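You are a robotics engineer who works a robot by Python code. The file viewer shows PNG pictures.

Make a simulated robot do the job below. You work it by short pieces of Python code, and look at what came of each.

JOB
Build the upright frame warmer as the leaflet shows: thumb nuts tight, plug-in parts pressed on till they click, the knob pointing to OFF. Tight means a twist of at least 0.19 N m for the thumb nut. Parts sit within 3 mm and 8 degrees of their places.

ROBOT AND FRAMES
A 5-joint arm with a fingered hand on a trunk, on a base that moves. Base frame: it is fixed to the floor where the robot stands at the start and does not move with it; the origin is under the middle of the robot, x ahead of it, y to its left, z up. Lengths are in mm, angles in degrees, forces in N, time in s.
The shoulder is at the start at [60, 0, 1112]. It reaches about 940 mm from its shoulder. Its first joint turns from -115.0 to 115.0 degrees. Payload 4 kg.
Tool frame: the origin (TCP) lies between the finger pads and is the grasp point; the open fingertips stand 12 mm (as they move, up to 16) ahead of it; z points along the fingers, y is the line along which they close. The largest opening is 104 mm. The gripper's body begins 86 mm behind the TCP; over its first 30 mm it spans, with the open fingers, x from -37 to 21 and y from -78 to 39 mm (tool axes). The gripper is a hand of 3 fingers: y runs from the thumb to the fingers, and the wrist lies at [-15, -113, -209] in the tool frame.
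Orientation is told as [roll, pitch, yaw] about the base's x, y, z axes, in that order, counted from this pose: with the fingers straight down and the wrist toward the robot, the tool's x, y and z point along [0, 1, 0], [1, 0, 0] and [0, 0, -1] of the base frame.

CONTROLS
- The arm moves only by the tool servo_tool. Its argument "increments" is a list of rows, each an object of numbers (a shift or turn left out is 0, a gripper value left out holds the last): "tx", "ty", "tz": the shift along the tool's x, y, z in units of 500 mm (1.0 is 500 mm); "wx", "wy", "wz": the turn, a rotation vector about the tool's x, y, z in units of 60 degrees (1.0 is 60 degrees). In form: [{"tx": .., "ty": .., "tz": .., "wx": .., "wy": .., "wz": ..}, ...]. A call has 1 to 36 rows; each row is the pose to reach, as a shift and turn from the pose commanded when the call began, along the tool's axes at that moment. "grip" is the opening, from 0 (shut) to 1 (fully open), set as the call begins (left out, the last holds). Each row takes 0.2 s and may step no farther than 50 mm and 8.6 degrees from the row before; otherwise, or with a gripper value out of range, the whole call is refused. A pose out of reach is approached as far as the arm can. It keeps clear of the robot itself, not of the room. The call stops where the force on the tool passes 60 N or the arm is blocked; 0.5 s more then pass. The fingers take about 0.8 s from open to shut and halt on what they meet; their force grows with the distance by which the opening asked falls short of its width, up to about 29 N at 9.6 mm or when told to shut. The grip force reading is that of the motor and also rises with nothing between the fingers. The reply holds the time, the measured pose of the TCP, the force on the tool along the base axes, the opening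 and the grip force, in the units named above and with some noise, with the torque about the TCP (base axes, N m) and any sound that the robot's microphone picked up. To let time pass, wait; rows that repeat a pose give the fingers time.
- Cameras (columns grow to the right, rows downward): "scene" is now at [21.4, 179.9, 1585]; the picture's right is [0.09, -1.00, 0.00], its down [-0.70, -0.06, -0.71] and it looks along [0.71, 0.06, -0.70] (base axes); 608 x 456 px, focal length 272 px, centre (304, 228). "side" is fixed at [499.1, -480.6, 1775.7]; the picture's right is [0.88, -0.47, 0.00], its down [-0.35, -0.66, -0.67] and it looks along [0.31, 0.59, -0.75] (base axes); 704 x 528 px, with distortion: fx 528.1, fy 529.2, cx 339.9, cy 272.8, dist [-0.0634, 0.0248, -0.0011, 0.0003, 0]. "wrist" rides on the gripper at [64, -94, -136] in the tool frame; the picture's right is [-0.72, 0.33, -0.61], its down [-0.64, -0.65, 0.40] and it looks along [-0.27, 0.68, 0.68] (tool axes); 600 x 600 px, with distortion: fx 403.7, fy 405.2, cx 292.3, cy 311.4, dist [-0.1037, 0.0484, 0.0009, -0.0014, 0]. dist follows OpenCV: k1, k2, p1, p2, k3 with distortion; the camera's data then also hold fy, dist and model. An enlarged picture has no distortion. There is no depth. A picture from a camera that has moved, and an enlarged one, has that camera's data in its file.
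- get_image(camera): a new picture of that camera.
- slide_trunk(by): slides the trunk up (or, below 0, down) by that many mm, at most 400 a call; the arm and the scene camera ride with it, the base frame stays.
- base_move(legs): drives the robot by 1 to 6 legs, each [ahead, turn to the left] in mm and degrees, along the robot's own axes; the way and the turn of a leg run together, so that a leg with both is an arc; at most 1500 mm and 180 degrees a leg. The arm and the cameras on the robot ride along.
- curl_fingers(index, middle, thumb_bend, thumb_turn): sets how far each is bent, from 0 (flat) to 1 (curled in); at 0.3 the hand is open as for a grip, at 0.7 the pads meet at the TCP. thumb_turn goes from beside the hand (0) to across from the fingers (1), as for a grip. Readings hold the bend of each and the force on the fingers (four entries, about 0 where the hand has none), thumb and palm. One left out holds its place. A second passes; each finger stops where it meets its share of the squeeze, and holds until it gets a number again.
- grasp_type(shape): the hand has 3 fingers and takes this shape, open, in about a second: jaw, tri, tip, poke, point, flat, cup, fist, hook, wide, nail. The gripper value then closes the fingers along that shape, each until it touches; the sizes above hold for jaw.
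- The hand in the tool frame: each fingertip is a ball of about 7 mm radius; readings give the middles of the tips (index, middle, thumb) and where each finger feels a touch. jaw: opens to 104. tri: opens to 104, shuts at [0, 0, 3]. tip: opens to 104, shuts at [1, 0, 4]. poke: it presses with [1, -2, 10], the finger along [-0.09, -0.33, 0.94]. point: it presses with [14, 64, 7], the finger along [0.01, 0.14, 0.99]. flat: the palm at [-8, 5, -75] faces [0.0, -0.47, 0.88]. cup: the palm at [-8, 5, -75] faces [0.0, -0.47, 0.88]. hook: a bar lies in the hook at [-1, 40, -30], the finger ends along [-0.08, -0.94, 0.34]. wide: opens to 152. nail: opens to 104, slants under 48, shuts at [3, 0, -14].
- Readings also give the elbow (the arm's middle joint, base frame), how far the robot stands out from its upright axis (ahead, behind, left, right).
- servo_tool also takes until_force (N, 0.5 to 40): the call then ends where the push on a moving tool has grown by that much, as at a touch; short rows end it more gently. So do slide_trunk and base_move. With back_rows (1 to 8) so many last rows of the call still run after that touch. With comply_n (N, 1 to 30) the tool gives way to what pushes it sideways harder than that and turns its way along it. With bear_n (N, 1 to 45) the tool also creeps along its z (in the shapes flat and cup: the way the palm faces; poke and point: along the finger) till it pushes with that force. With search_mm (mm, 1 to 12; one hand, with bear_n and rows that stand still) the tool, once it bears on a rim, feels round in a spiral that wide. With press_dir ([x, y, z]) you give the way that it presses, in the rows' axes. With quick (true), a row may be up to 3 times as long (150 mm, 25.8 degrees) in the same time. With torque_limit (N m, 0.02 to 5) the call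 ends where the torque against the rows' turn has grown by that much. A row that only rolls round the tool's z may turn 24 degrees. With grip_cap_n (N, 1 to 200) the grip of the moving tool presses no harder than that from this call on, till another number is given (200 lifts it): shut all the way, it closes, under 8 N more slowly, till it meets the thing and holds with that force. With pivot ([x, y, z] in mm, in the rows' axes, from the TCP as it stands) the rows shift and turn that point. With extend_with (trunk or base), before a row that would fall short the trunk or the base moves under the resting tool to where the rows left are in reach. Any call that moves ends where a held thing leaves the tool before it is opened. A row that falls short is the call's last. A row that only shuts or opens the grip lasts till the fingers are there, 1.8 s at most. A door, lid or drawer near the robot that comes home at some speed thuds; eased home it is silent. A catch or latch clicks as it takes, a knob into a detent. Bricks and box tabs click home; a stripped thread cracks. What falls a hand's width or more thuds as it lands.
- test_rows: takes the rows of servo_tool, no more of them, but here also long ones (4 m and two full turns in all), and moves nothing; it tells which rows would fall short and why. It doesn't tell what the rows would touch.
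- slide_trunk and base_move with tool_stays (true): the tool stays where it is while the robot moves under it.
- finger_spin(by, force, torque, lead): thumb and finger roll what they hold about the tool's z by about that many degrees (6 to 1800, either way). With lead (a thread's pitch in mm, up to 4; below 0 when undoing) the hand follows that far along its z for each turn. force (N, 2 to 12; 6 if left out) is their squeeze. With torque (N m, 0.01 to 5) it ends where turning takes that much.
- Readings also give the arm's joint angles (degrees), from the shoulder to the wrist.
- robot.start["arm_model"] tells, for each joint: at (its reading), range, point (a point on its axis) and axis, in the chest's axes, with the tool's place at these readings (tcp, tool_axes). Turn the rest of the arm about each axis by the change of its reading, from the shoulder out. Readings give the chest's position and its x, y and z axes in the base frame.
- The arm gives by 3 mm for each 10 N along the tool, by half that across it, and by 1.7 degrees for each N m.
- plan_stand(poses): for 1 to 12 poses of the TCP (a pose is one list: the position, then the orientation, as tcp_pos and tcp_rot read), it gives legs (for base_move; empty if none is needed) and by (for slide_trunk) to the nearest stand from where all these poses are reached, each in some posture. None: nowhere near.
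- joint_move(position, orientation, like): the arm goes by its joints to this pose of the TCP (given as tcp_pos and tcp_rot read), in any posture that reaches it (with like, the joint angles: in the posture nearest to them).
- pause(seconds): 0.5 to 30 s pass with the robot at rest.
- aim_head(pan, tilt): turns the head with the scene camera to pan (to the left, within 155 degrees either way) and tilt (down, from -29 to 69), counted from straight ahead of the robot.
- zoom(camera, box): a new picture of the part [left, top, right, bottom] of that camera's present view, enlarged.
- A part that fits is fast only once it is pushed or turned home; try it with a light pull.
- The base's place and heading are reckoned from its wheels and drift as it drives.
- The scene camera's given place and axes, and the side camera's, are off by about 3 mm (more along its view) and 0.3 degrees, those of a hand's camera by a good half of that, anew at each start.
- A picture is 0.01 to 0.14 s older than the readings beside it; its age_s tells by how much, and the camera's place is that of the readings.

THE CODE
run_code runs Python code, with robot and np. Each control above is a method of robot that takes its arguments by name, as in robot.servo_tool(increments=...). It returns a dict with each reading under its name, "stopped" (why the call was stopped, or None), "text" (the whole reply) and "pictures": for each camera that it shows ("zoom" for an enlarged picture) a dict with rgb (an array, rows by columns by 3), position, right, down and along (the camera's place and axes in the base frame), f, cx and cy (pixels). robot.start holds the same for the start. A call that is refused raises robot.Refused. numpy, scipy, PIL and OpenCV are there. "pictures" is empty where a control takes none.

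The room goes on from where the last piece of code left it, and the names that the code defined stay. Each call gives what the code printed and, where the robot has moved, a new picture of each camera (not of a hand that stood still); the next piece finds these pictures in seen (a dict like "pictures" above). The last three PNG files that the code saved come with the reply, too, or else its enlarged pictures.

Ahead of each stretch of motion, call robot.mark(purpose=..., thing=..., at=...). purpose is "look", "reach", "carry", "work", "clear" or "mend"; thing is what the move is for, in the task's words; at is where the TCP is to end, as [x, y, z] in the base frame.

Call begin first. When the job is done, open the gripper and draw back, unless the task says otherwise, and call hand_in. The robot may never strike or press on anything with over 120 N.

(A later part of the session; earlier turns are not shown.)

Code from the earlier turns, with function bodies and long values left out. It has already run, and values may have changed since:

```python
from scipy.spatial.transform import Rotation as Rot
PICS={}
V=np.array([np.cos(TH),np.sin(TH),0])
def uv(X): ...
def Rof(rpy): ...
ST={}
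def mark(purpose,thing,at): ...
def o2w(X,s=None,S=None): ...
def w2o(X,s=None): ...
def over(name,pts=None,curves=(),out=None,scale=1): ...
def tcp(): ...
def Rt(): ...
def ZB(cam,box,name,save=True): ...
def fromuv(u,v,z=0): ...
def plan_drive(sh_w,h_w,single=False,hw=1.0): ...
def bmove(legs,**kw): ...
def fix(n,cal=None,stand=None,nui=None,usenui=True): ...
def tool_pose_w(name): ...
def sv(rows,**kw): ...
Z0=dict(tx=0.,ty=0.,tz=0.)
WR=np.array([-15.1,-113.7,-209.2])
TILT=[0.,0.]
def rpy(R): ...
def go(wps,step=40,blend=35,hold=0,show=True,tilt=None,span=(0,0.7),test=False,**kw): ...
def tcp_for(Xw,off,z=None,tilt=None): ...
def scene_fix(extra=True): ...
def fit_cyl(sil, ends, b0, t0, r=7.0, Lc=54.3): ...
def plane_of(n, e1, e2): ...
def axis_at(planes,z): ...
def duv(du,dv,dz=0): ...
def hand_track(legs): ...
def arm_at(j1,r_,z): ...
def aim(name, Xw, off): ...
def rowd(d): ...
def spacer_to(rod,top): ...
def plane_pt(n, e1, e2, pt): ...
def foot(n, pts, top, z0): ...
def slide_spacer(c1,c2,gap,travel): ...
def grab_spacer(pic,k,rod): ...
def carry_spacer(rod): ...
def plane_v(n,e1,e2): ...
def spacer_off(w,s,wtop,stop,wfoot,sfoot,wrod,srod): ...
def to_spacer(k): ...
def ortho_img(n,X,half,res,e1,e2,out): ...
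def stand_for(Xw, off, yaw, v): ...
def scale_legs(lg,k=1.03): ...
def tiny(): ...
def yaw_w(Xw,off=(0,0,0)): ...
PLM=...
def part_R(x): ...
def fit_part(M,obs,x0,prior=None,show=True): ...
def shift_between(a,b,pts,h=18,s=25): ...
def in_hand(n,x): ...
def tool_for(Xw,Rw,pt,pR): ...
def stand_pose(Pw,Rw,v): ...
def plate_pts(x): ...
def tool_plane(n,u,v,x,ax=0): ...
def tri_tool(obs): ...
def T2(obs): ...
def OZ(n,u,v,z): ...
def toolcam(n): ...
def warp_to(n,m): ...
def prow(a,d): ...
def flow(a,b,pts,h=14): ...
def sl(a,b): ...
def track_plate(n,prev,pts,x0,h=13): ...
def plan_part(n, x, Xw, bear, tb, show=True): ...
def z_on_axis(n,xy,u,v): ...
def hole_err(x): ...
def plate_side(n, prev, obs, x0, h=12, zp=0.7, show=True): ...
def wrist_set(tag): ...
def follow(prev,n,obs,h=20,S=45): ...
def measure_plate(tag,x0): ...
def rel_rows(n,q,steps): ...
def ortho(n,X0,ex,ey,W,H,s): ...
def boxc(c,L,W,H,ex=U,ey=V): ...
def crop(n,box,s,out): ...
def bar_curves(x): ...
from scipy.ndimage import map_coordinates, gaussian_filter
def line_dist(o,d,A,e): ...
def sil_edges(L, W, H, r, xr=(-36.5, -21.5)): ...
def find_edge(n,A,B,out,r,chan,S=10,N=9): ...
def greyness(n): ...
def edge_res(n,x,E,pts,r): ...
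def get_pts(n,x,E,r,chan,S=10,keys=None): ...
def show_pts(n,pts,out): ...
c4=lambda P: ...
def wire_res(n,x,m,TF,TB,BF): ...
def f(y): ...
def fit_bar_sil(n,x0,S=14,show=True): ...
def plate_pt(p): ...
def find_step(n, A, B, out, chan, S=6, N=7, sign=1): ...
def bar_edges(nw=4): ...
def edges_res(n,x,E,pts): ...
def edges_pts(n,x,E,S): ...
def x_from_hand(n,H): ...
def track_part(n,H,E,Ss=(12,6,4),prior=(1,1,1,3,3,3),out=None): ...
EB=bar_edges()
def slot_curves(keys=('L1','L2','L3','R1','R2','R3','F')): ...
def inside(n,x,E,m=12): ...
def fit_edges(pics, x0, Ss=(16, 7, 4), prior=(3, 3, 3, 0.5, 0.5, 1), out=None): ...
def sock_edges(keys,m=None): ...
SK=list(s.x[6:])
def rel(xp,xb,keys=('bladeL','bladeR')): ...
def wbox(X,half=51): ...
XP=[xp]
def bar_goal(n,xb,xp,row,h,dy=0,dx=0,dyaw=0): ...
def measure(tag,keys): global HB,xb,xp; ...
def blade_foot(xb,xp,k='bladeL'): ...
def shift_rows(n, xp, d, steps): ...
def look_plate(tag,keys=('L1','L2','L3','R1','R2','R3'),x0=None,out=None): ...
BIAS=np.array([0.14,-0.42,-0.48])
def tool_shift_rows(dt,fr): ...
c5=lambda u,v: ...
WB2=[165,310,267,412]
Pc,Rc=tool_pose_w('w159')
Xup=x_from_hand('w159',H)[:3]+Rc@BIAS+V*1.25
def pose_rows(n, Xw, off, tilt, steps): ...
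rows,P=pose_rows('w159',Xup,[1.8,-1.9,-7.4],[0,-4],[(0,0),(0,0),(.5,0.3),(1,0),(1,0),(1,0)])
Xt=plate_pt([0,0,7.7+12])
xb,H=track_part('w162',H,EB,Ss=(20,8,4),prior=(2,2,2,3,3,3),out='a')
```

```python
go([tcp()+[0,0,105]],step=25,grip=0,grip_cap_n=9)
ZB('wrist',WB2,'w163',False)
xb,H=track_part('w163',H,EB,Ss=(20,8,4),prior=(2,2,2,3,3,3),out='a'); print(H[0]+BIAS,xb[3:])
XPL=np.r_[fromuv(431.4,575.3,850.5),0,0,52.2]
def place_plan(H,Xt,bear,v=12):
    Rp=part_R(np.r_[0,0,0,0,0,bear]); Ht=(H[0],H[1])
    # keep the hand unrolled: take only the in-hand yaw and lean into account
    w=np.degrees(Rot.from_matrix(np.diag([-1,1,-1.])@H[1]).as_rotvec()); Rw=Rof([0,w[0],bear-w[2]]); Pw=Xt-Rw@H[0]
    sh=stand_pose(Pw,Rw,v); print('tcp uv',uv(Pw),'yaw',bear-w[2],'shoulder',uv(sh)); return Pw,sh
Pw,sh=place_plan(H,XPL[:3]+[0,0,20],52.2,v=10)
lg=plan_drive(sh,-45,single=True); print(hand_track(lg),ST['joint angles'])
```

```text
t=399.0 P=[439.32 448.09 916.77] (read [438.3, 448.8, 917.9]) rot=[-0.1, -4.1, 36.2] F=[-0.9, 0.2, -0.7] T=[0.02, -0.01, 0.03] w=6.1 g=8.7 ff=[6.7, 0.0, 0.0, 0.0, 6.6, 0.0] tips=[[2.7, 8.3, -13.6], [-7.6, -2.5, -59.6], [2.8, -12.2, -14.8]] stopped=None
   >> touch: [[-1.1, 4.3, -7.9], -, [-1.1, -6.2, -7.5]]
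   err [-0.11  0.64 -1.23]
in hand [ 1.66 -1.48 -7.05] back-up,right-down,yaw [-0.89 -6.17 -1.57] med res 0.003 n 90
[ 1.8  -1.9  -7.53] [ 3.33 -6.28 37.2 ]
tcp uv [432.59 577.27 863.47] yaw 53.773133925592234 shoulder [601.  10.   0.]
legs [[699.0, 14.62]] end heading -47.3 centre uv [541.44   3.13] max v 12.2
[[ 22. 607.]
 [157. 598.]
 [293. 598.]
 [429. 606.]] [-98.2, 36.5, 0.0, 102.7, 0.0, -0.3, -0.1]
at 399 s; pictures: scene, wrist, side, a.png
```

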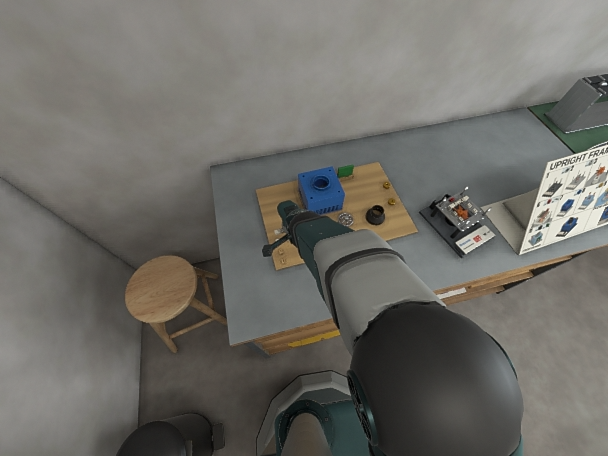

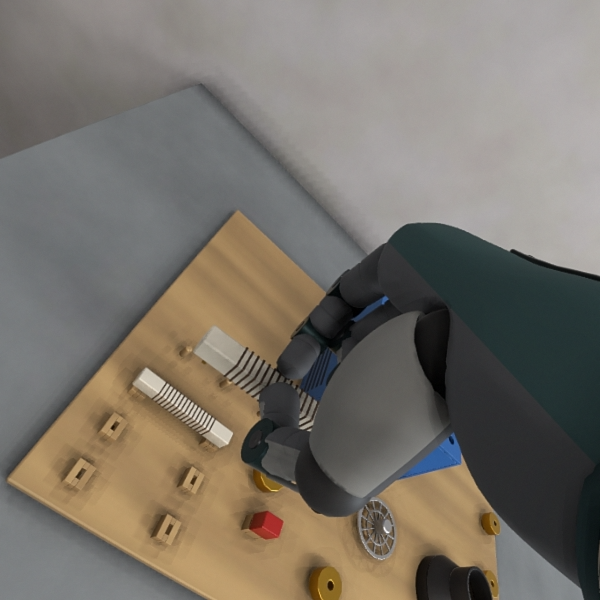

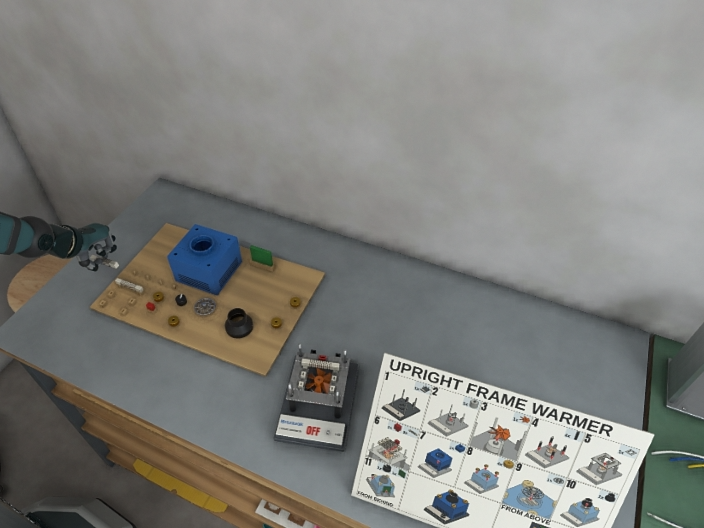

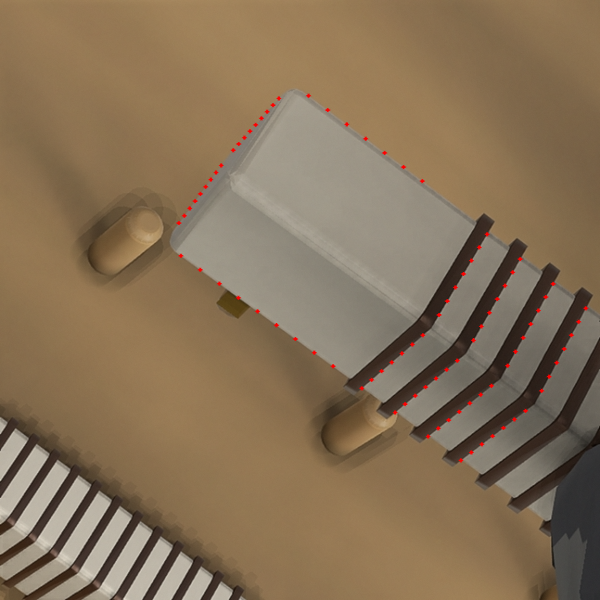

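```python
Rp=part_R(np.r_[0,0,0,0,-1.5,52.2]); Pw,Rw=tool_for(XPL[:3]+[0,0,20],Rp,*H); print(uv(Pw),rpy(Rw))
sh=stand_pose(Pw,Rw,10); print(uv(sh))
lg=plan_drive(sh,-45,single=True); print(hand_track(lg))
w=Pw+Rw@WR; az=np.degrees(np.arctan2(*(w-sh)[[1,0]])); print('arm azimuth',az,'reach',np.linalg.norm((Pw-sh)[:2]))
lg=plan_drive(sh,az-98); print(hand_track(lg))
```

```text
[432.03 577.12 863.36] [ 4.66 -0.93 53.75]
[671.52  10.     0.  ]
legs [[769.7, 14.74]] end heading -47.2 centre uv [611.92   3.01] max v 12.2
[[ 39. 605.]
 [192. 595.]
 [345. 596.]
 [498. 606.]]
arm azimuth 59.771913077228184 reach 615.6179655459503
legs [[386.9, 3.22], [386.9, 17.91]] end heading -40.8 centre uv [613.13  -3.55] max v 12.2
[[-25. 612.]
 [ 62. 601.]
 [150. 591.]
 [237. 582.]
 [286. 577.]
 [335. 575.]
 [384. 577.]
 [433. 583.]]
at 399 s; pictures: none, as the robot has not moved
```

```python
mark('carry','heater bar',w2o(Pw))
bmove(lg); scene_fix()
ZB('wrist',WB2,'w164',False)
xb,H=track_part('w164',H,EB,Ss=(20,8,4),prior=(2,2,2,3,3,3),out='a'); print(H[0]+BIAS,xb[3:])
XP[0]=XPL.copy(); xp=look_plate('w164',('L2','L3','R2','R3'),out='o'); rel(xp,xb)
```

```text
t=403.5 P=[717.16   0.81 918.25] (read [715.8, 0.6, 916.7]) rot=[-0.1, -4.2, 57.4] F=[0.1, 0.4, -0.1] T=[0.01, -0.02, 0.0] w=6.1 g=8.5 ff=[6.6, 0.1, 0.0, 0.1, 6.6, 0.0] tips=[[2.7, 8.3, -13.6], [-7.6, -2.5, -59.6], [2.8, -12.2, -14.8]] stopped=None joint angles=[-98.3, 36.6, 0.0, 102.6, 0.0, -0.3, -0.1] robot x, y, heading=[348.6, -485.3, -40.9]
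   >> touch: [[-0.6, 4.2, -8.3], -, [-1.5, -5.5, -7.7]]
   shoulder uv [ 649.69   10.99 1113.12] heading -41.00213172809123
stand [-5.15 26.84  3.13] n 17 res {'nut1': 0.2, 'nut2': 0.1, 'knob': 0.5, 'hFL': 0.1, 'hFR': 0.1, 'grille': 0.6, 'fuse': 0.5, 'nut4': 0.2, 'hBL': 0.4, 'bFR': 0.7, 'bBL': 1.3, 'fholder': 0.6, 'Brez': 1.7, 'OFF': 1.8}
   shoulder uv [ 667.45   13.51 1113.12] heading -37.87
in hand [ 1.66 -1.45 -7.03] back-up,right-down,yaw [-0.51 -6.27 -1.55] med res 0.003 n 92
[ 1.8  -1.87 -7.51] [ 3.77 -6.36 58.76]
fit uv [432.37 577.07 851.58] [ 0.11 -0.19 52.32] med res 0.006 n 180
in plate frame: back-up,right-down,yaw [ 4.02 -5.94  6.43] {'bladeL': [-35.14, 5.87, 52.8], 'bladeR': [26.14, 12.57, 59.44]}
at 404 s; pictures: scene, wrist, side, ow164L3.png, ow164R2.png, ow164R3.png
```

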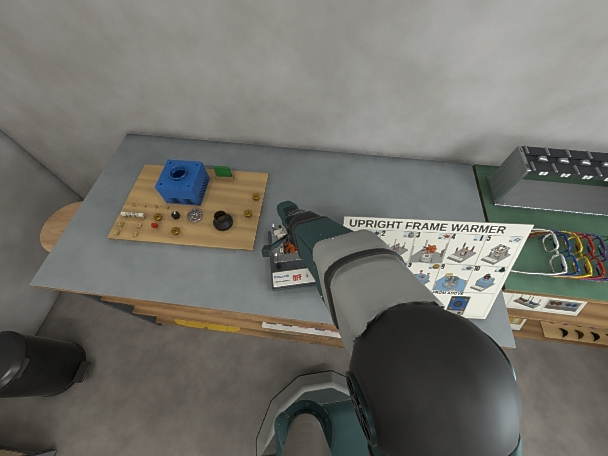

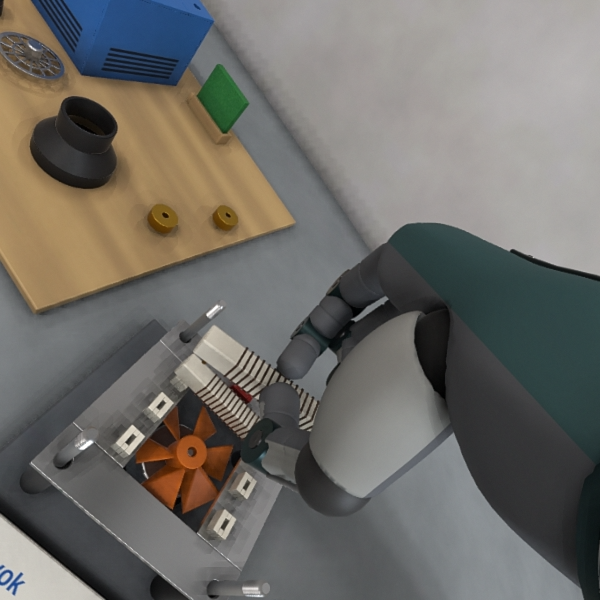

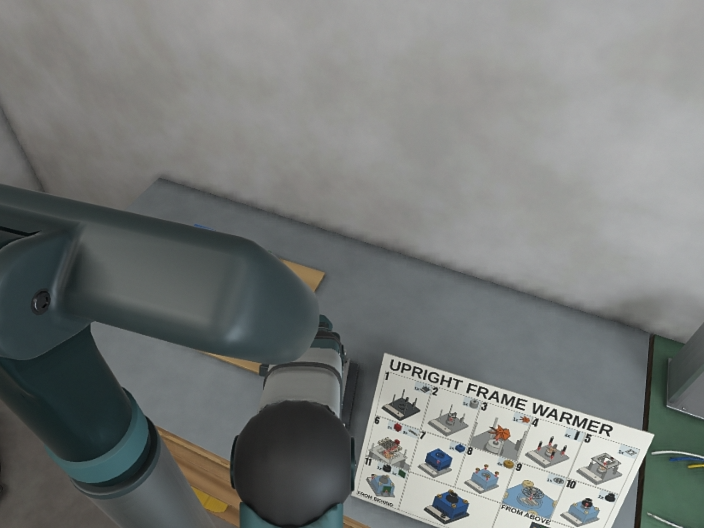

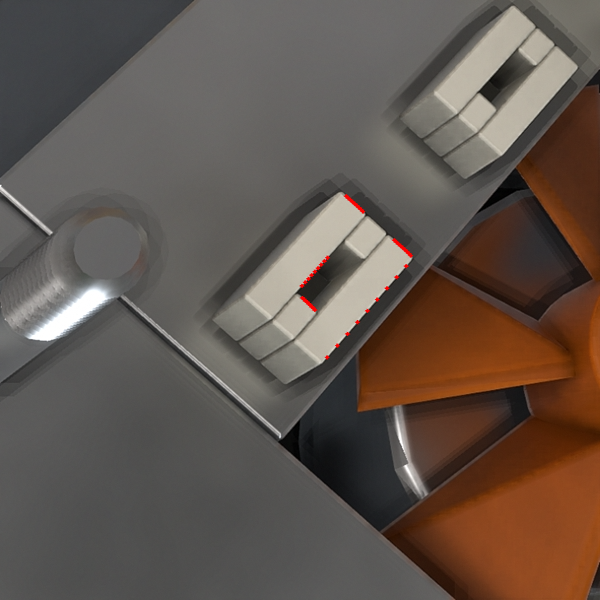

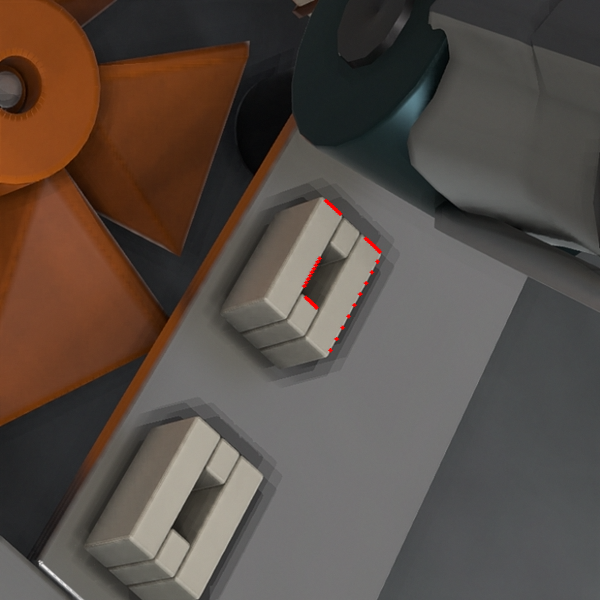

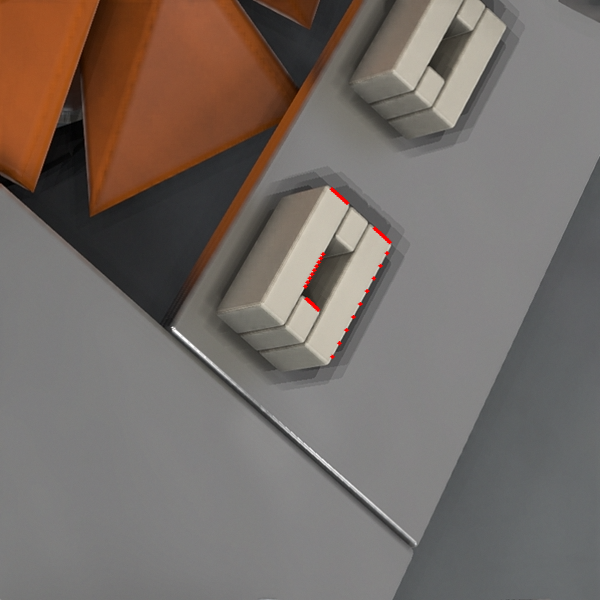

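```python
def bar_goal(n,xb,xp,row,h,dy=0.4,dx=-0.1,dyaw=0,lean=0):
    Xt=xp[:3]+part_R(xp)@[dx,(2-row)*SK[0]+dy-17.6*np.sin(np.radians(lean)),8+17.6+h]
    return plan_part(n,xb,Xt,xp[5]+dyaw,xp[3]+lean)
def measure(tag,keys,box=None):
    global xb,H,xp
    ZB('wrist',box or WB2,tag,False); xb,H=track_part(tag,H,EB,Ss=(16,7,4),prior=(2,2,2,3,3,3))
    xp=look_plate(tag,keys); rel(xp,xb)
q=bar_goal('w164',xb,xp,2,3.5,dyaw=-0.1,lean=1.5)
rows=rel_rows('w164',q,[(.3,0),(.65,0),(.9,0),(1,0),(1,0),(1,0),(1,0)])
print(robot.test_rows(increments=rows)['text'])
sv(rows,until_force=4); TILT[:]=q[3:]
measure('w165',('L3','R3')); over('w165',curves=blade_foot(xb,xp),out='a',scale=2)
```

```text
tcp [716.3  -9.4 873.6] shift [ -0.9 -10.2 -44.7] roll,pitch [ 4.51 -2.16] part right-down -1.71
every row is in reach
fingertips at the last pose, as now bent (base frame): [[720.0, -2.0, 887.0], [723.0, -21.0, 930.0], [707.0, -19.0, 887.0]]
t=406.9 P=[715.65  -9.76 871.49] (read [716.1, -9.7, 871.4]) rot=[4.6, -2.1, 50.4] F=[-0.3, 0.2, -0.8] T=[-0.02, -0.01, 0.0] w=6.1 g=8.7 ff=[6.7, 0.0, 0.0, 0.0, 6.6, 0.0] tips=[[2.7, 8.3, -13.6], [-7.6, -2.5, -59.6], [2.8, -12.2, -14.8]] stopped=None
   >> mean force: [0.06, 0.07, 0.0]
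   >> touch: [[-0.9, 4.7, -9.1], -, [-0.9, -6.1, -7.7]]
in hand [ 1.68 -1.49 -6.94] back-up,right-down,yaw [-0.6  -7.04 -1.62] med res 0.004 n 92
fit uv [430.86 575.9  849.62] [ 0.04 -0.09 52.29] med res 0.006 n 69
in plate frame: back-up,right-down,yaw [ 1.38 -2.34 -0.31] {'bladeL': [-28.9, 0.57, 10.02], 'bladeR': [33.05, 0.21, 12.55]}
at 407 s; pictures: scene, wrist, side, a.png
```

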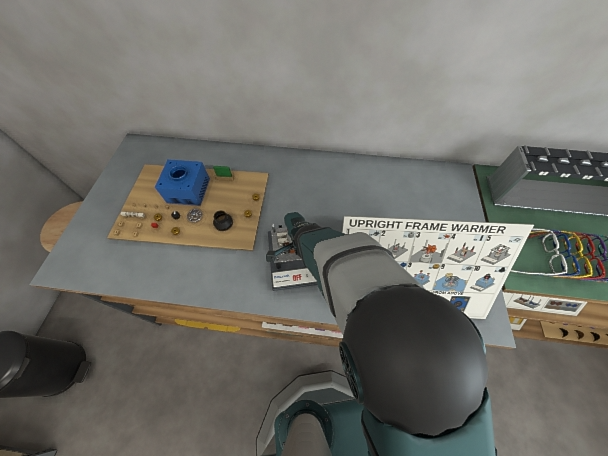

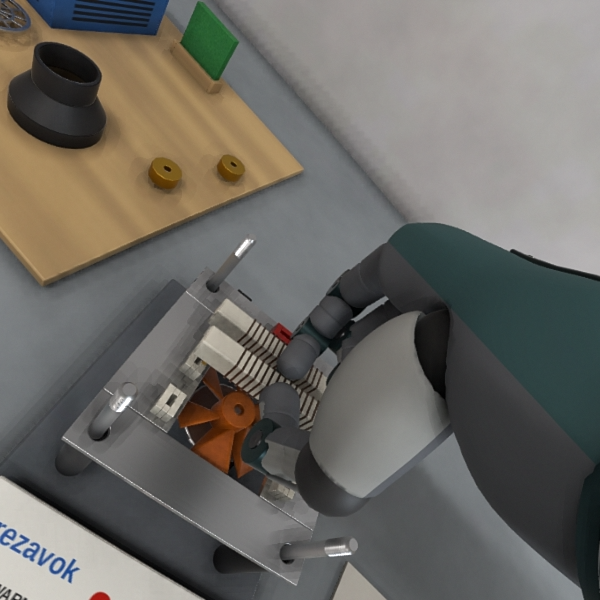

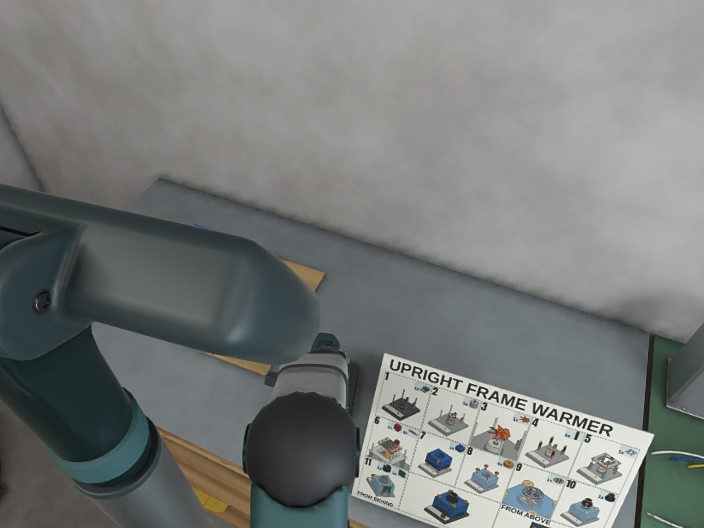

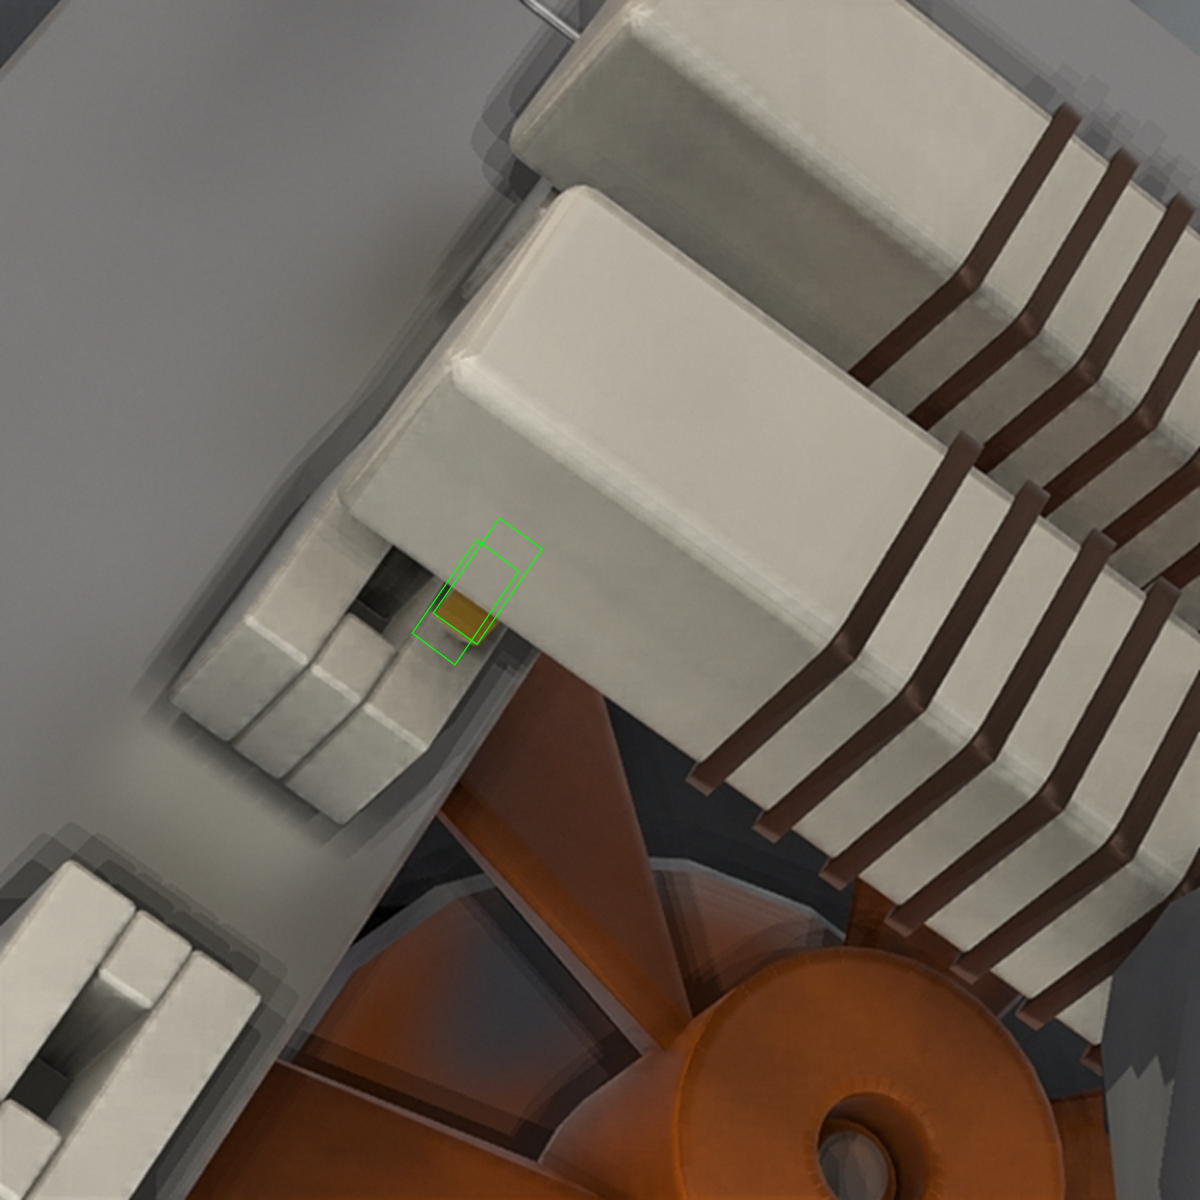

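```python
def bar_in_plate(row,keys=None):
    o=np.array([-0.08,(2-row)*SK[0]+0.42,19.55]); return {f'b{row}{k}':(np.array(A)+o,np.array(B)+o,o_,r) for k,(A,B,o_,r) in EB.items() if keys is None or k in keys}
def edges_pts(n,x,E,S):
    q=fix(n); R=part_R(x); im=gaussian_filter(PICS[n]['rgb'].astype(float),(0.7,0.7,0)); lum=im.mean(2); out={}
    for k,(A,B,o_,r) in E.items():
        A=x[:3]+R@np.array(A,float); B=x[:3]+R@np.array(B,float); ow=R@np.array(o_,float)
        if r>0:
            nn=np.cross((A+B)/2-q['position'],B-A); nn/=np.linalg.norm(nn); nn*=np.sign(nn@ow); out[k]=find_step(n,A+nn*r,B+nn*r,nn,im,S,9)
        else: out[k]=find_step(n,A,B,ow,lum if (k[-2] in 'TF' and k[-1].isdigit()) else im,S,7)
    return out
def plate_fit2(tag,row,out=None,x0=None):
    # front socket(s), the visible part of the target socket, and the seated bar behind
    x0=XP[0] if x0 is None else x0; R=part_R(x0); pics={}
    n=tag+'nb'; ZB('wrist',wbox(x0[:3]+R@[-24,(3-row)*SK[0],15]),n,False); pics[n]=bar_in_plate(row-1,['TB','LB','T0','T1','T2','T3','F0','F1','F2','F3'])
    for k in range(row+1,4):
        n=f'{tag}L{k}'; ZB('wrist',wbox(x0[:3]+R@np.array(PLM[f'L{k}'])),n,False); pics[n]=sock_edges([f'L{k}'])
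    x=fit_edges(pics,x0,Ss=(9,5,4),prior=(3,3,3,.3,.3,1),out=out); XP[0]=x; return x
xp=plate_fit2('w165x',2,out='o'); rel(xp,xb)
```

```text
fit uv [430.78 576.19 849.45] [ 0.56 -0.09 52.38] med res 0.01 n 116
in plate frame: back-up,right-down,yaw [ 0.85 -2.35 -0.39] {'bladeL': [-28.89, 0.4, 10.18], 'bladeR': [33.05, -0.04, 12.72]}
at 407 s; pictures: ow165xnb.png, ow165xL3.png
```

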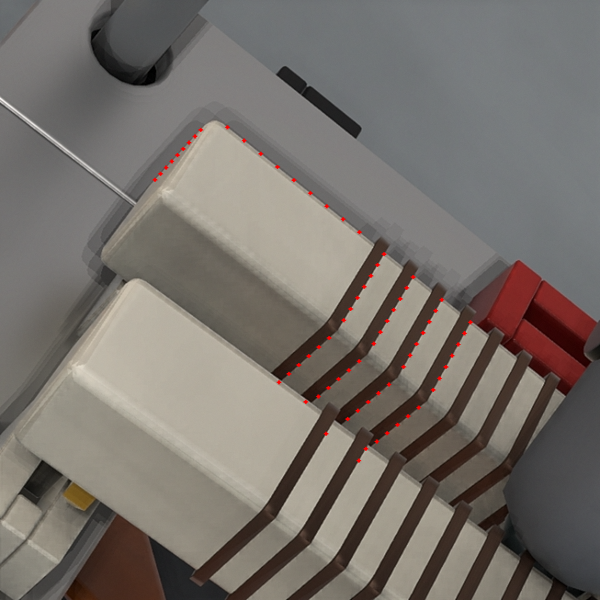

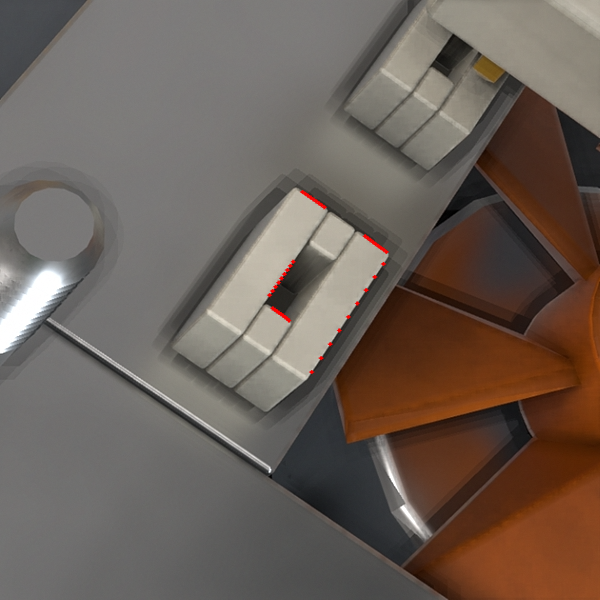

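```python
sv(shift_rows('w165',xp,[-2.15,0.05,-1.0],[(.6,.5),(1,1),(1,1),(1,1)]),until_force=3)
def measure2(tag,row,show=True):
    global xb,H,xp
    ZB('wrist',WB2,tag,False); xb,H=track_part(tag,H,EB,Ss=(16,7,4),prior=(2,2,2,3,3,3))
    xp=look_plate(tag,('L3',)) if row==2 else XP[0]
    xp=plate_fit2(tag+'x',row,x0=xp); rel(xp,xb)
    if show: over(tag,curves=blade_foot(xb,xp),out='a',scale=2)
measure2('w166',2)
```

```text
t=407.8 P=[715.06  -8.39 872.57] (read [714.7, -8.2, 871.8]) rot=[4.6, -2.1, 50.5] F=[-0.2, -0.3, -0.4] T=[-0.02, -0.03, -0.03] w=6.1 g=9.2 ff=[6.6, 0.1, 0.0, 0.1, 6.6, 0.0] tips=[[2.7, 8.3, -13.6], [-7.6, -2.5, -59.6], [2.8, -12.2, -14.8]] stopped=None
   >> mean force: [0.35, 0.21, -0.08]
   >> touch: [[-1.8, 3.8, -8.2], -, [-1.0, -6.0, -8.0]]
in hand [ 1.68 -1.48 -6.93] back-up,right-down,yaw [-0.6  -7.06 -1.61] med res 0.003 n 92
fit uv [431.16 576.71 851.  ] [ 0.29 -0.07 52.32] med res 0.006 n 45
fit uv [431.1  576.82 851.1 ] [ 0.62 -0.08 52.44] med res 0.01 n 113
in plate frame: back-up,right-down,yaw [ 0.88 -2.3  -0.34] {'bladeL': [-30.7, 0.53, 9.63], 'bladeR': [31.25, 0.14, 12.11]}
at 408 s; pictures: scene, wrist, side, a.png
```

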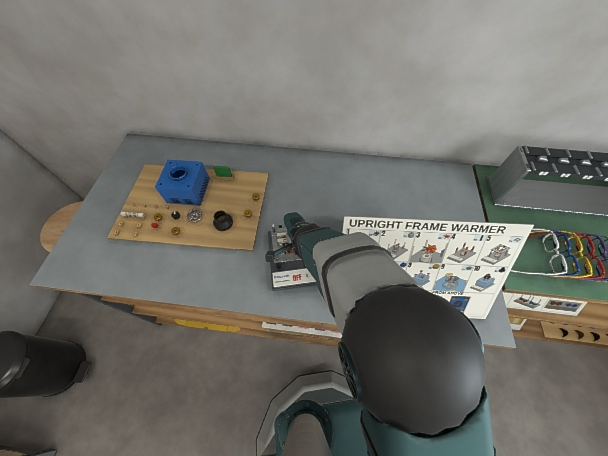

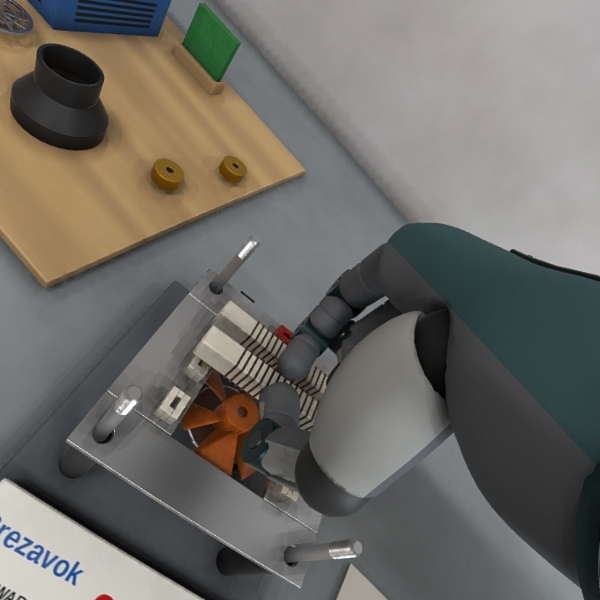

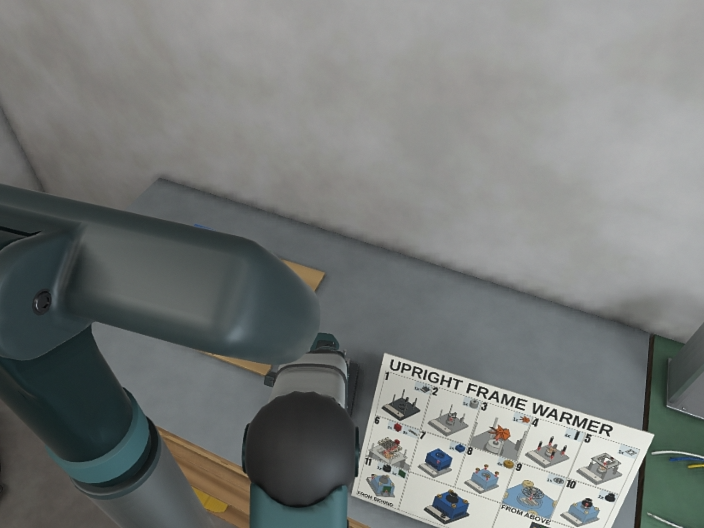

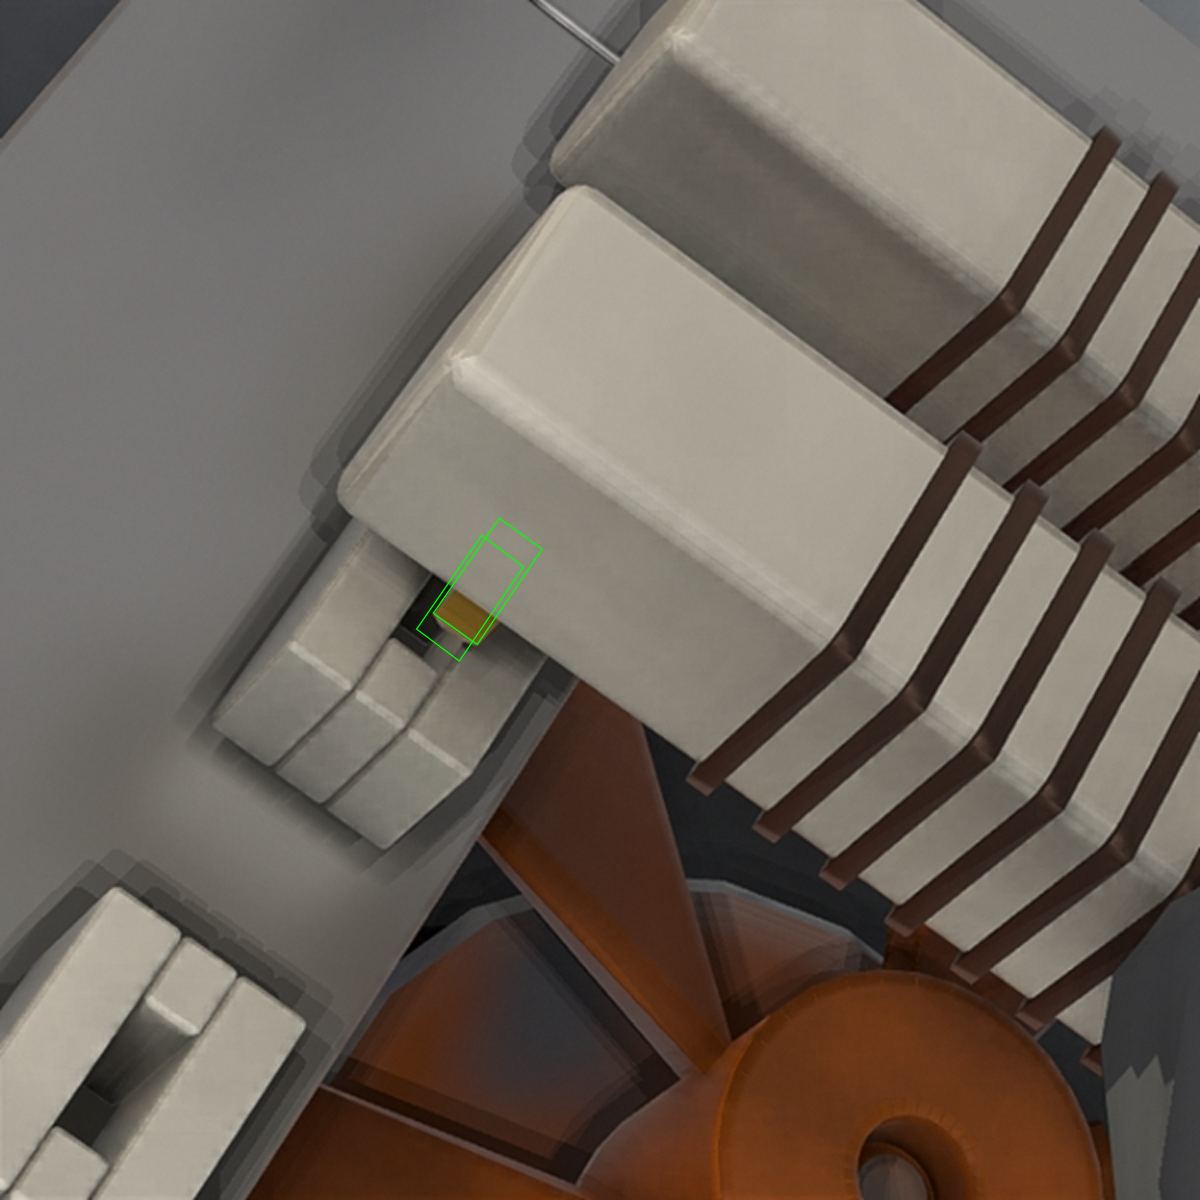

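```python
mark('work','heater bar',tcp()-[0,0,9])
sv(shift_rows('w166',xp,[-0.35,-0.05,-6.5],[(1,.1),(1,.25),(1,.4),(1,.55),(1,.7),(1,.85),(1,1),(1,1)]),until_force=2)
measure2('w167',2)
```

```text
t=409.6 P=[713.65  -9.34 863.71] (read [713.4, -8.5, 864.6]) rot=[4.6, -2.1, 50.5] F=[0.8, 0.2, -0.2] T=[0.0, 0.01, 0.0] w=6.2 g=9.1 ff=[6.7, 0.0, 0.0, 0.0, 6.9, 0.0] tips=[[2.7, 8.3, -13.6], [-7.6, -2.5, -59.6], [2.8, -12.2, -14.8]] stopped=None
   >> touch: [[-1.6, 3.7, -7.0], -, [-1.3, -5.8, -8.0]]
in hand [ 1.65 -1.47 -6.97] back-up,right-down,yaw [-0.97 -5.73 -1.48] med res 0.003 n 92
fit uv [431.29 574.81 849.3 ] [ 0.24 -0.05 52.24] med res 0.007 n 45
fit uv [431.23 574.94 849.29] [ 0.43 -0.11 52.34] med res 0.009 n 119
in plate frame: back-up,right-down,yaw [ 0.59 -0.95 -0.1 ] {'bladeL': [-31.22, 0.39, 3.33], 'bladeR': [30.77, 0.27, 4.37]}
at 410 s; pictures: scene, wrist, side, a.png
```

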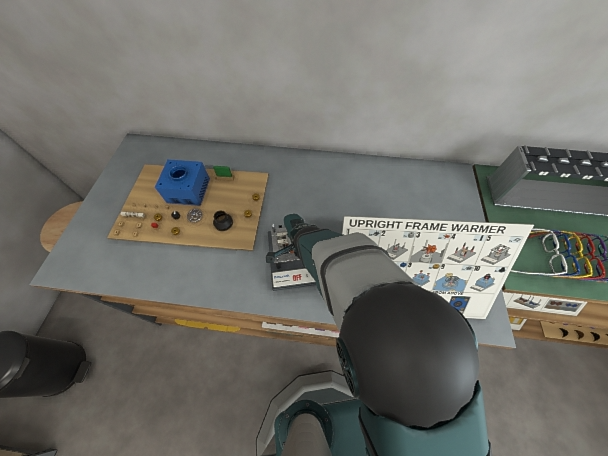

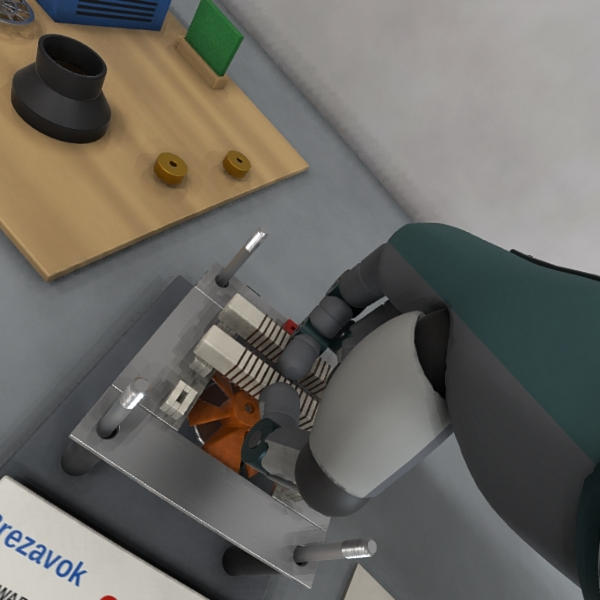

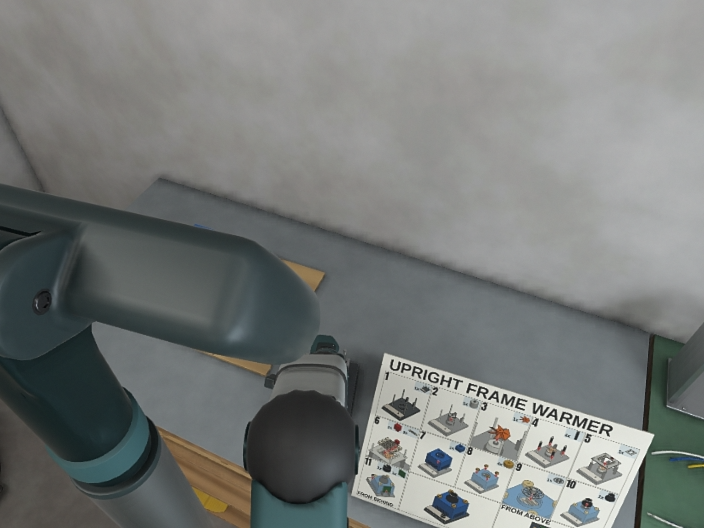

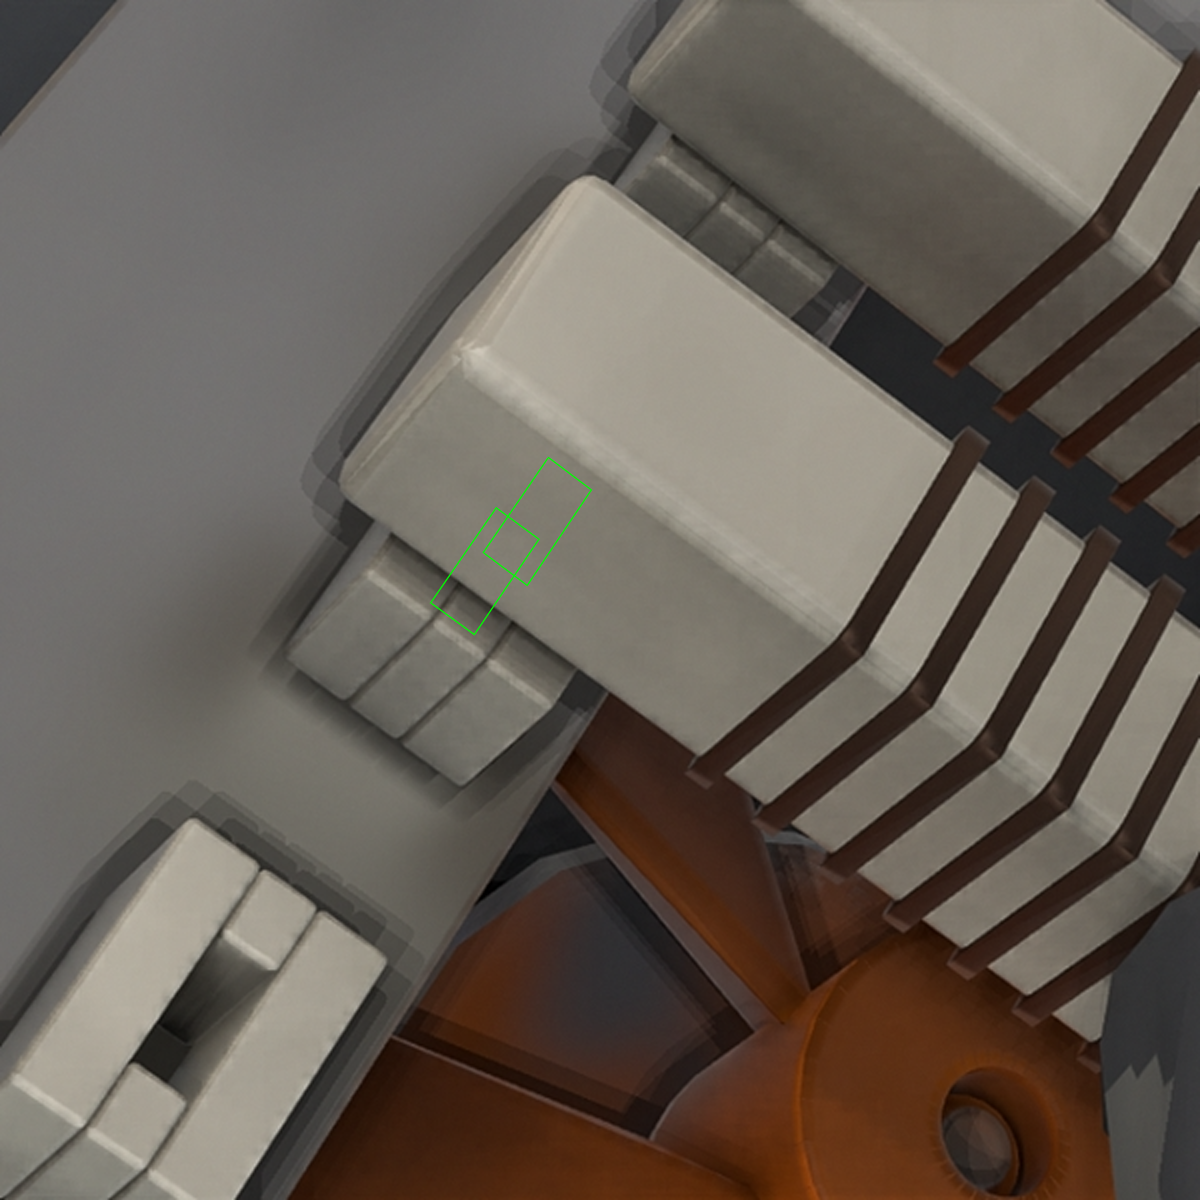

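```python
sv([rowd(np.array([0,0,-d])) for d in (1,2,3,4,5,6,6.5)],until_force=10)
measure2('w168',2)
```

```text
t=411.2 P=[714.8   -7.88 863.24] (read [714.0, -7.0, 862.7]) rot=[4.7, -2.6, 50.5] F=[0.3, -1.1, 9.0] T=[0.12, -0.05, 0.0] w=6.5 g=9.7 ff=[19.1, 0.0, 0.0, 0.0, 7.6, 0.0] tips=[[3.7, 9.3, -14.2], [-7.6, -2.5, -59.6], [2.8, -12.2, -14.8]] stopped=None
   >> touch: [[1.1, 10.3, -8.4], -, [-1.4, -6.9, -8.0]]
   >> heard: snap
in hand [ 1.44 -1.78 -7.18] back-up,right-down,yaw [-2.22 -4.92 -1.48] med res 0.005 n 92
fit uv [430.76 576.12 850.62] [ 0.25 -0.04 52.27] med res 0.007 n 45
fit uv [430.68 576.27 850.6 ] [ 0.5  -0.06 52.38] med res 0.008 n 119
in plate frame: back-up,right-down,yaw [-0.14 -0.06 -0.06] {'bladeL': [-31.13, 0.2, 2.18], 'bladeR': [30.87, 0.13, 2.25]}
at 411 s; pictures: scene, wrist, side, a.png
```

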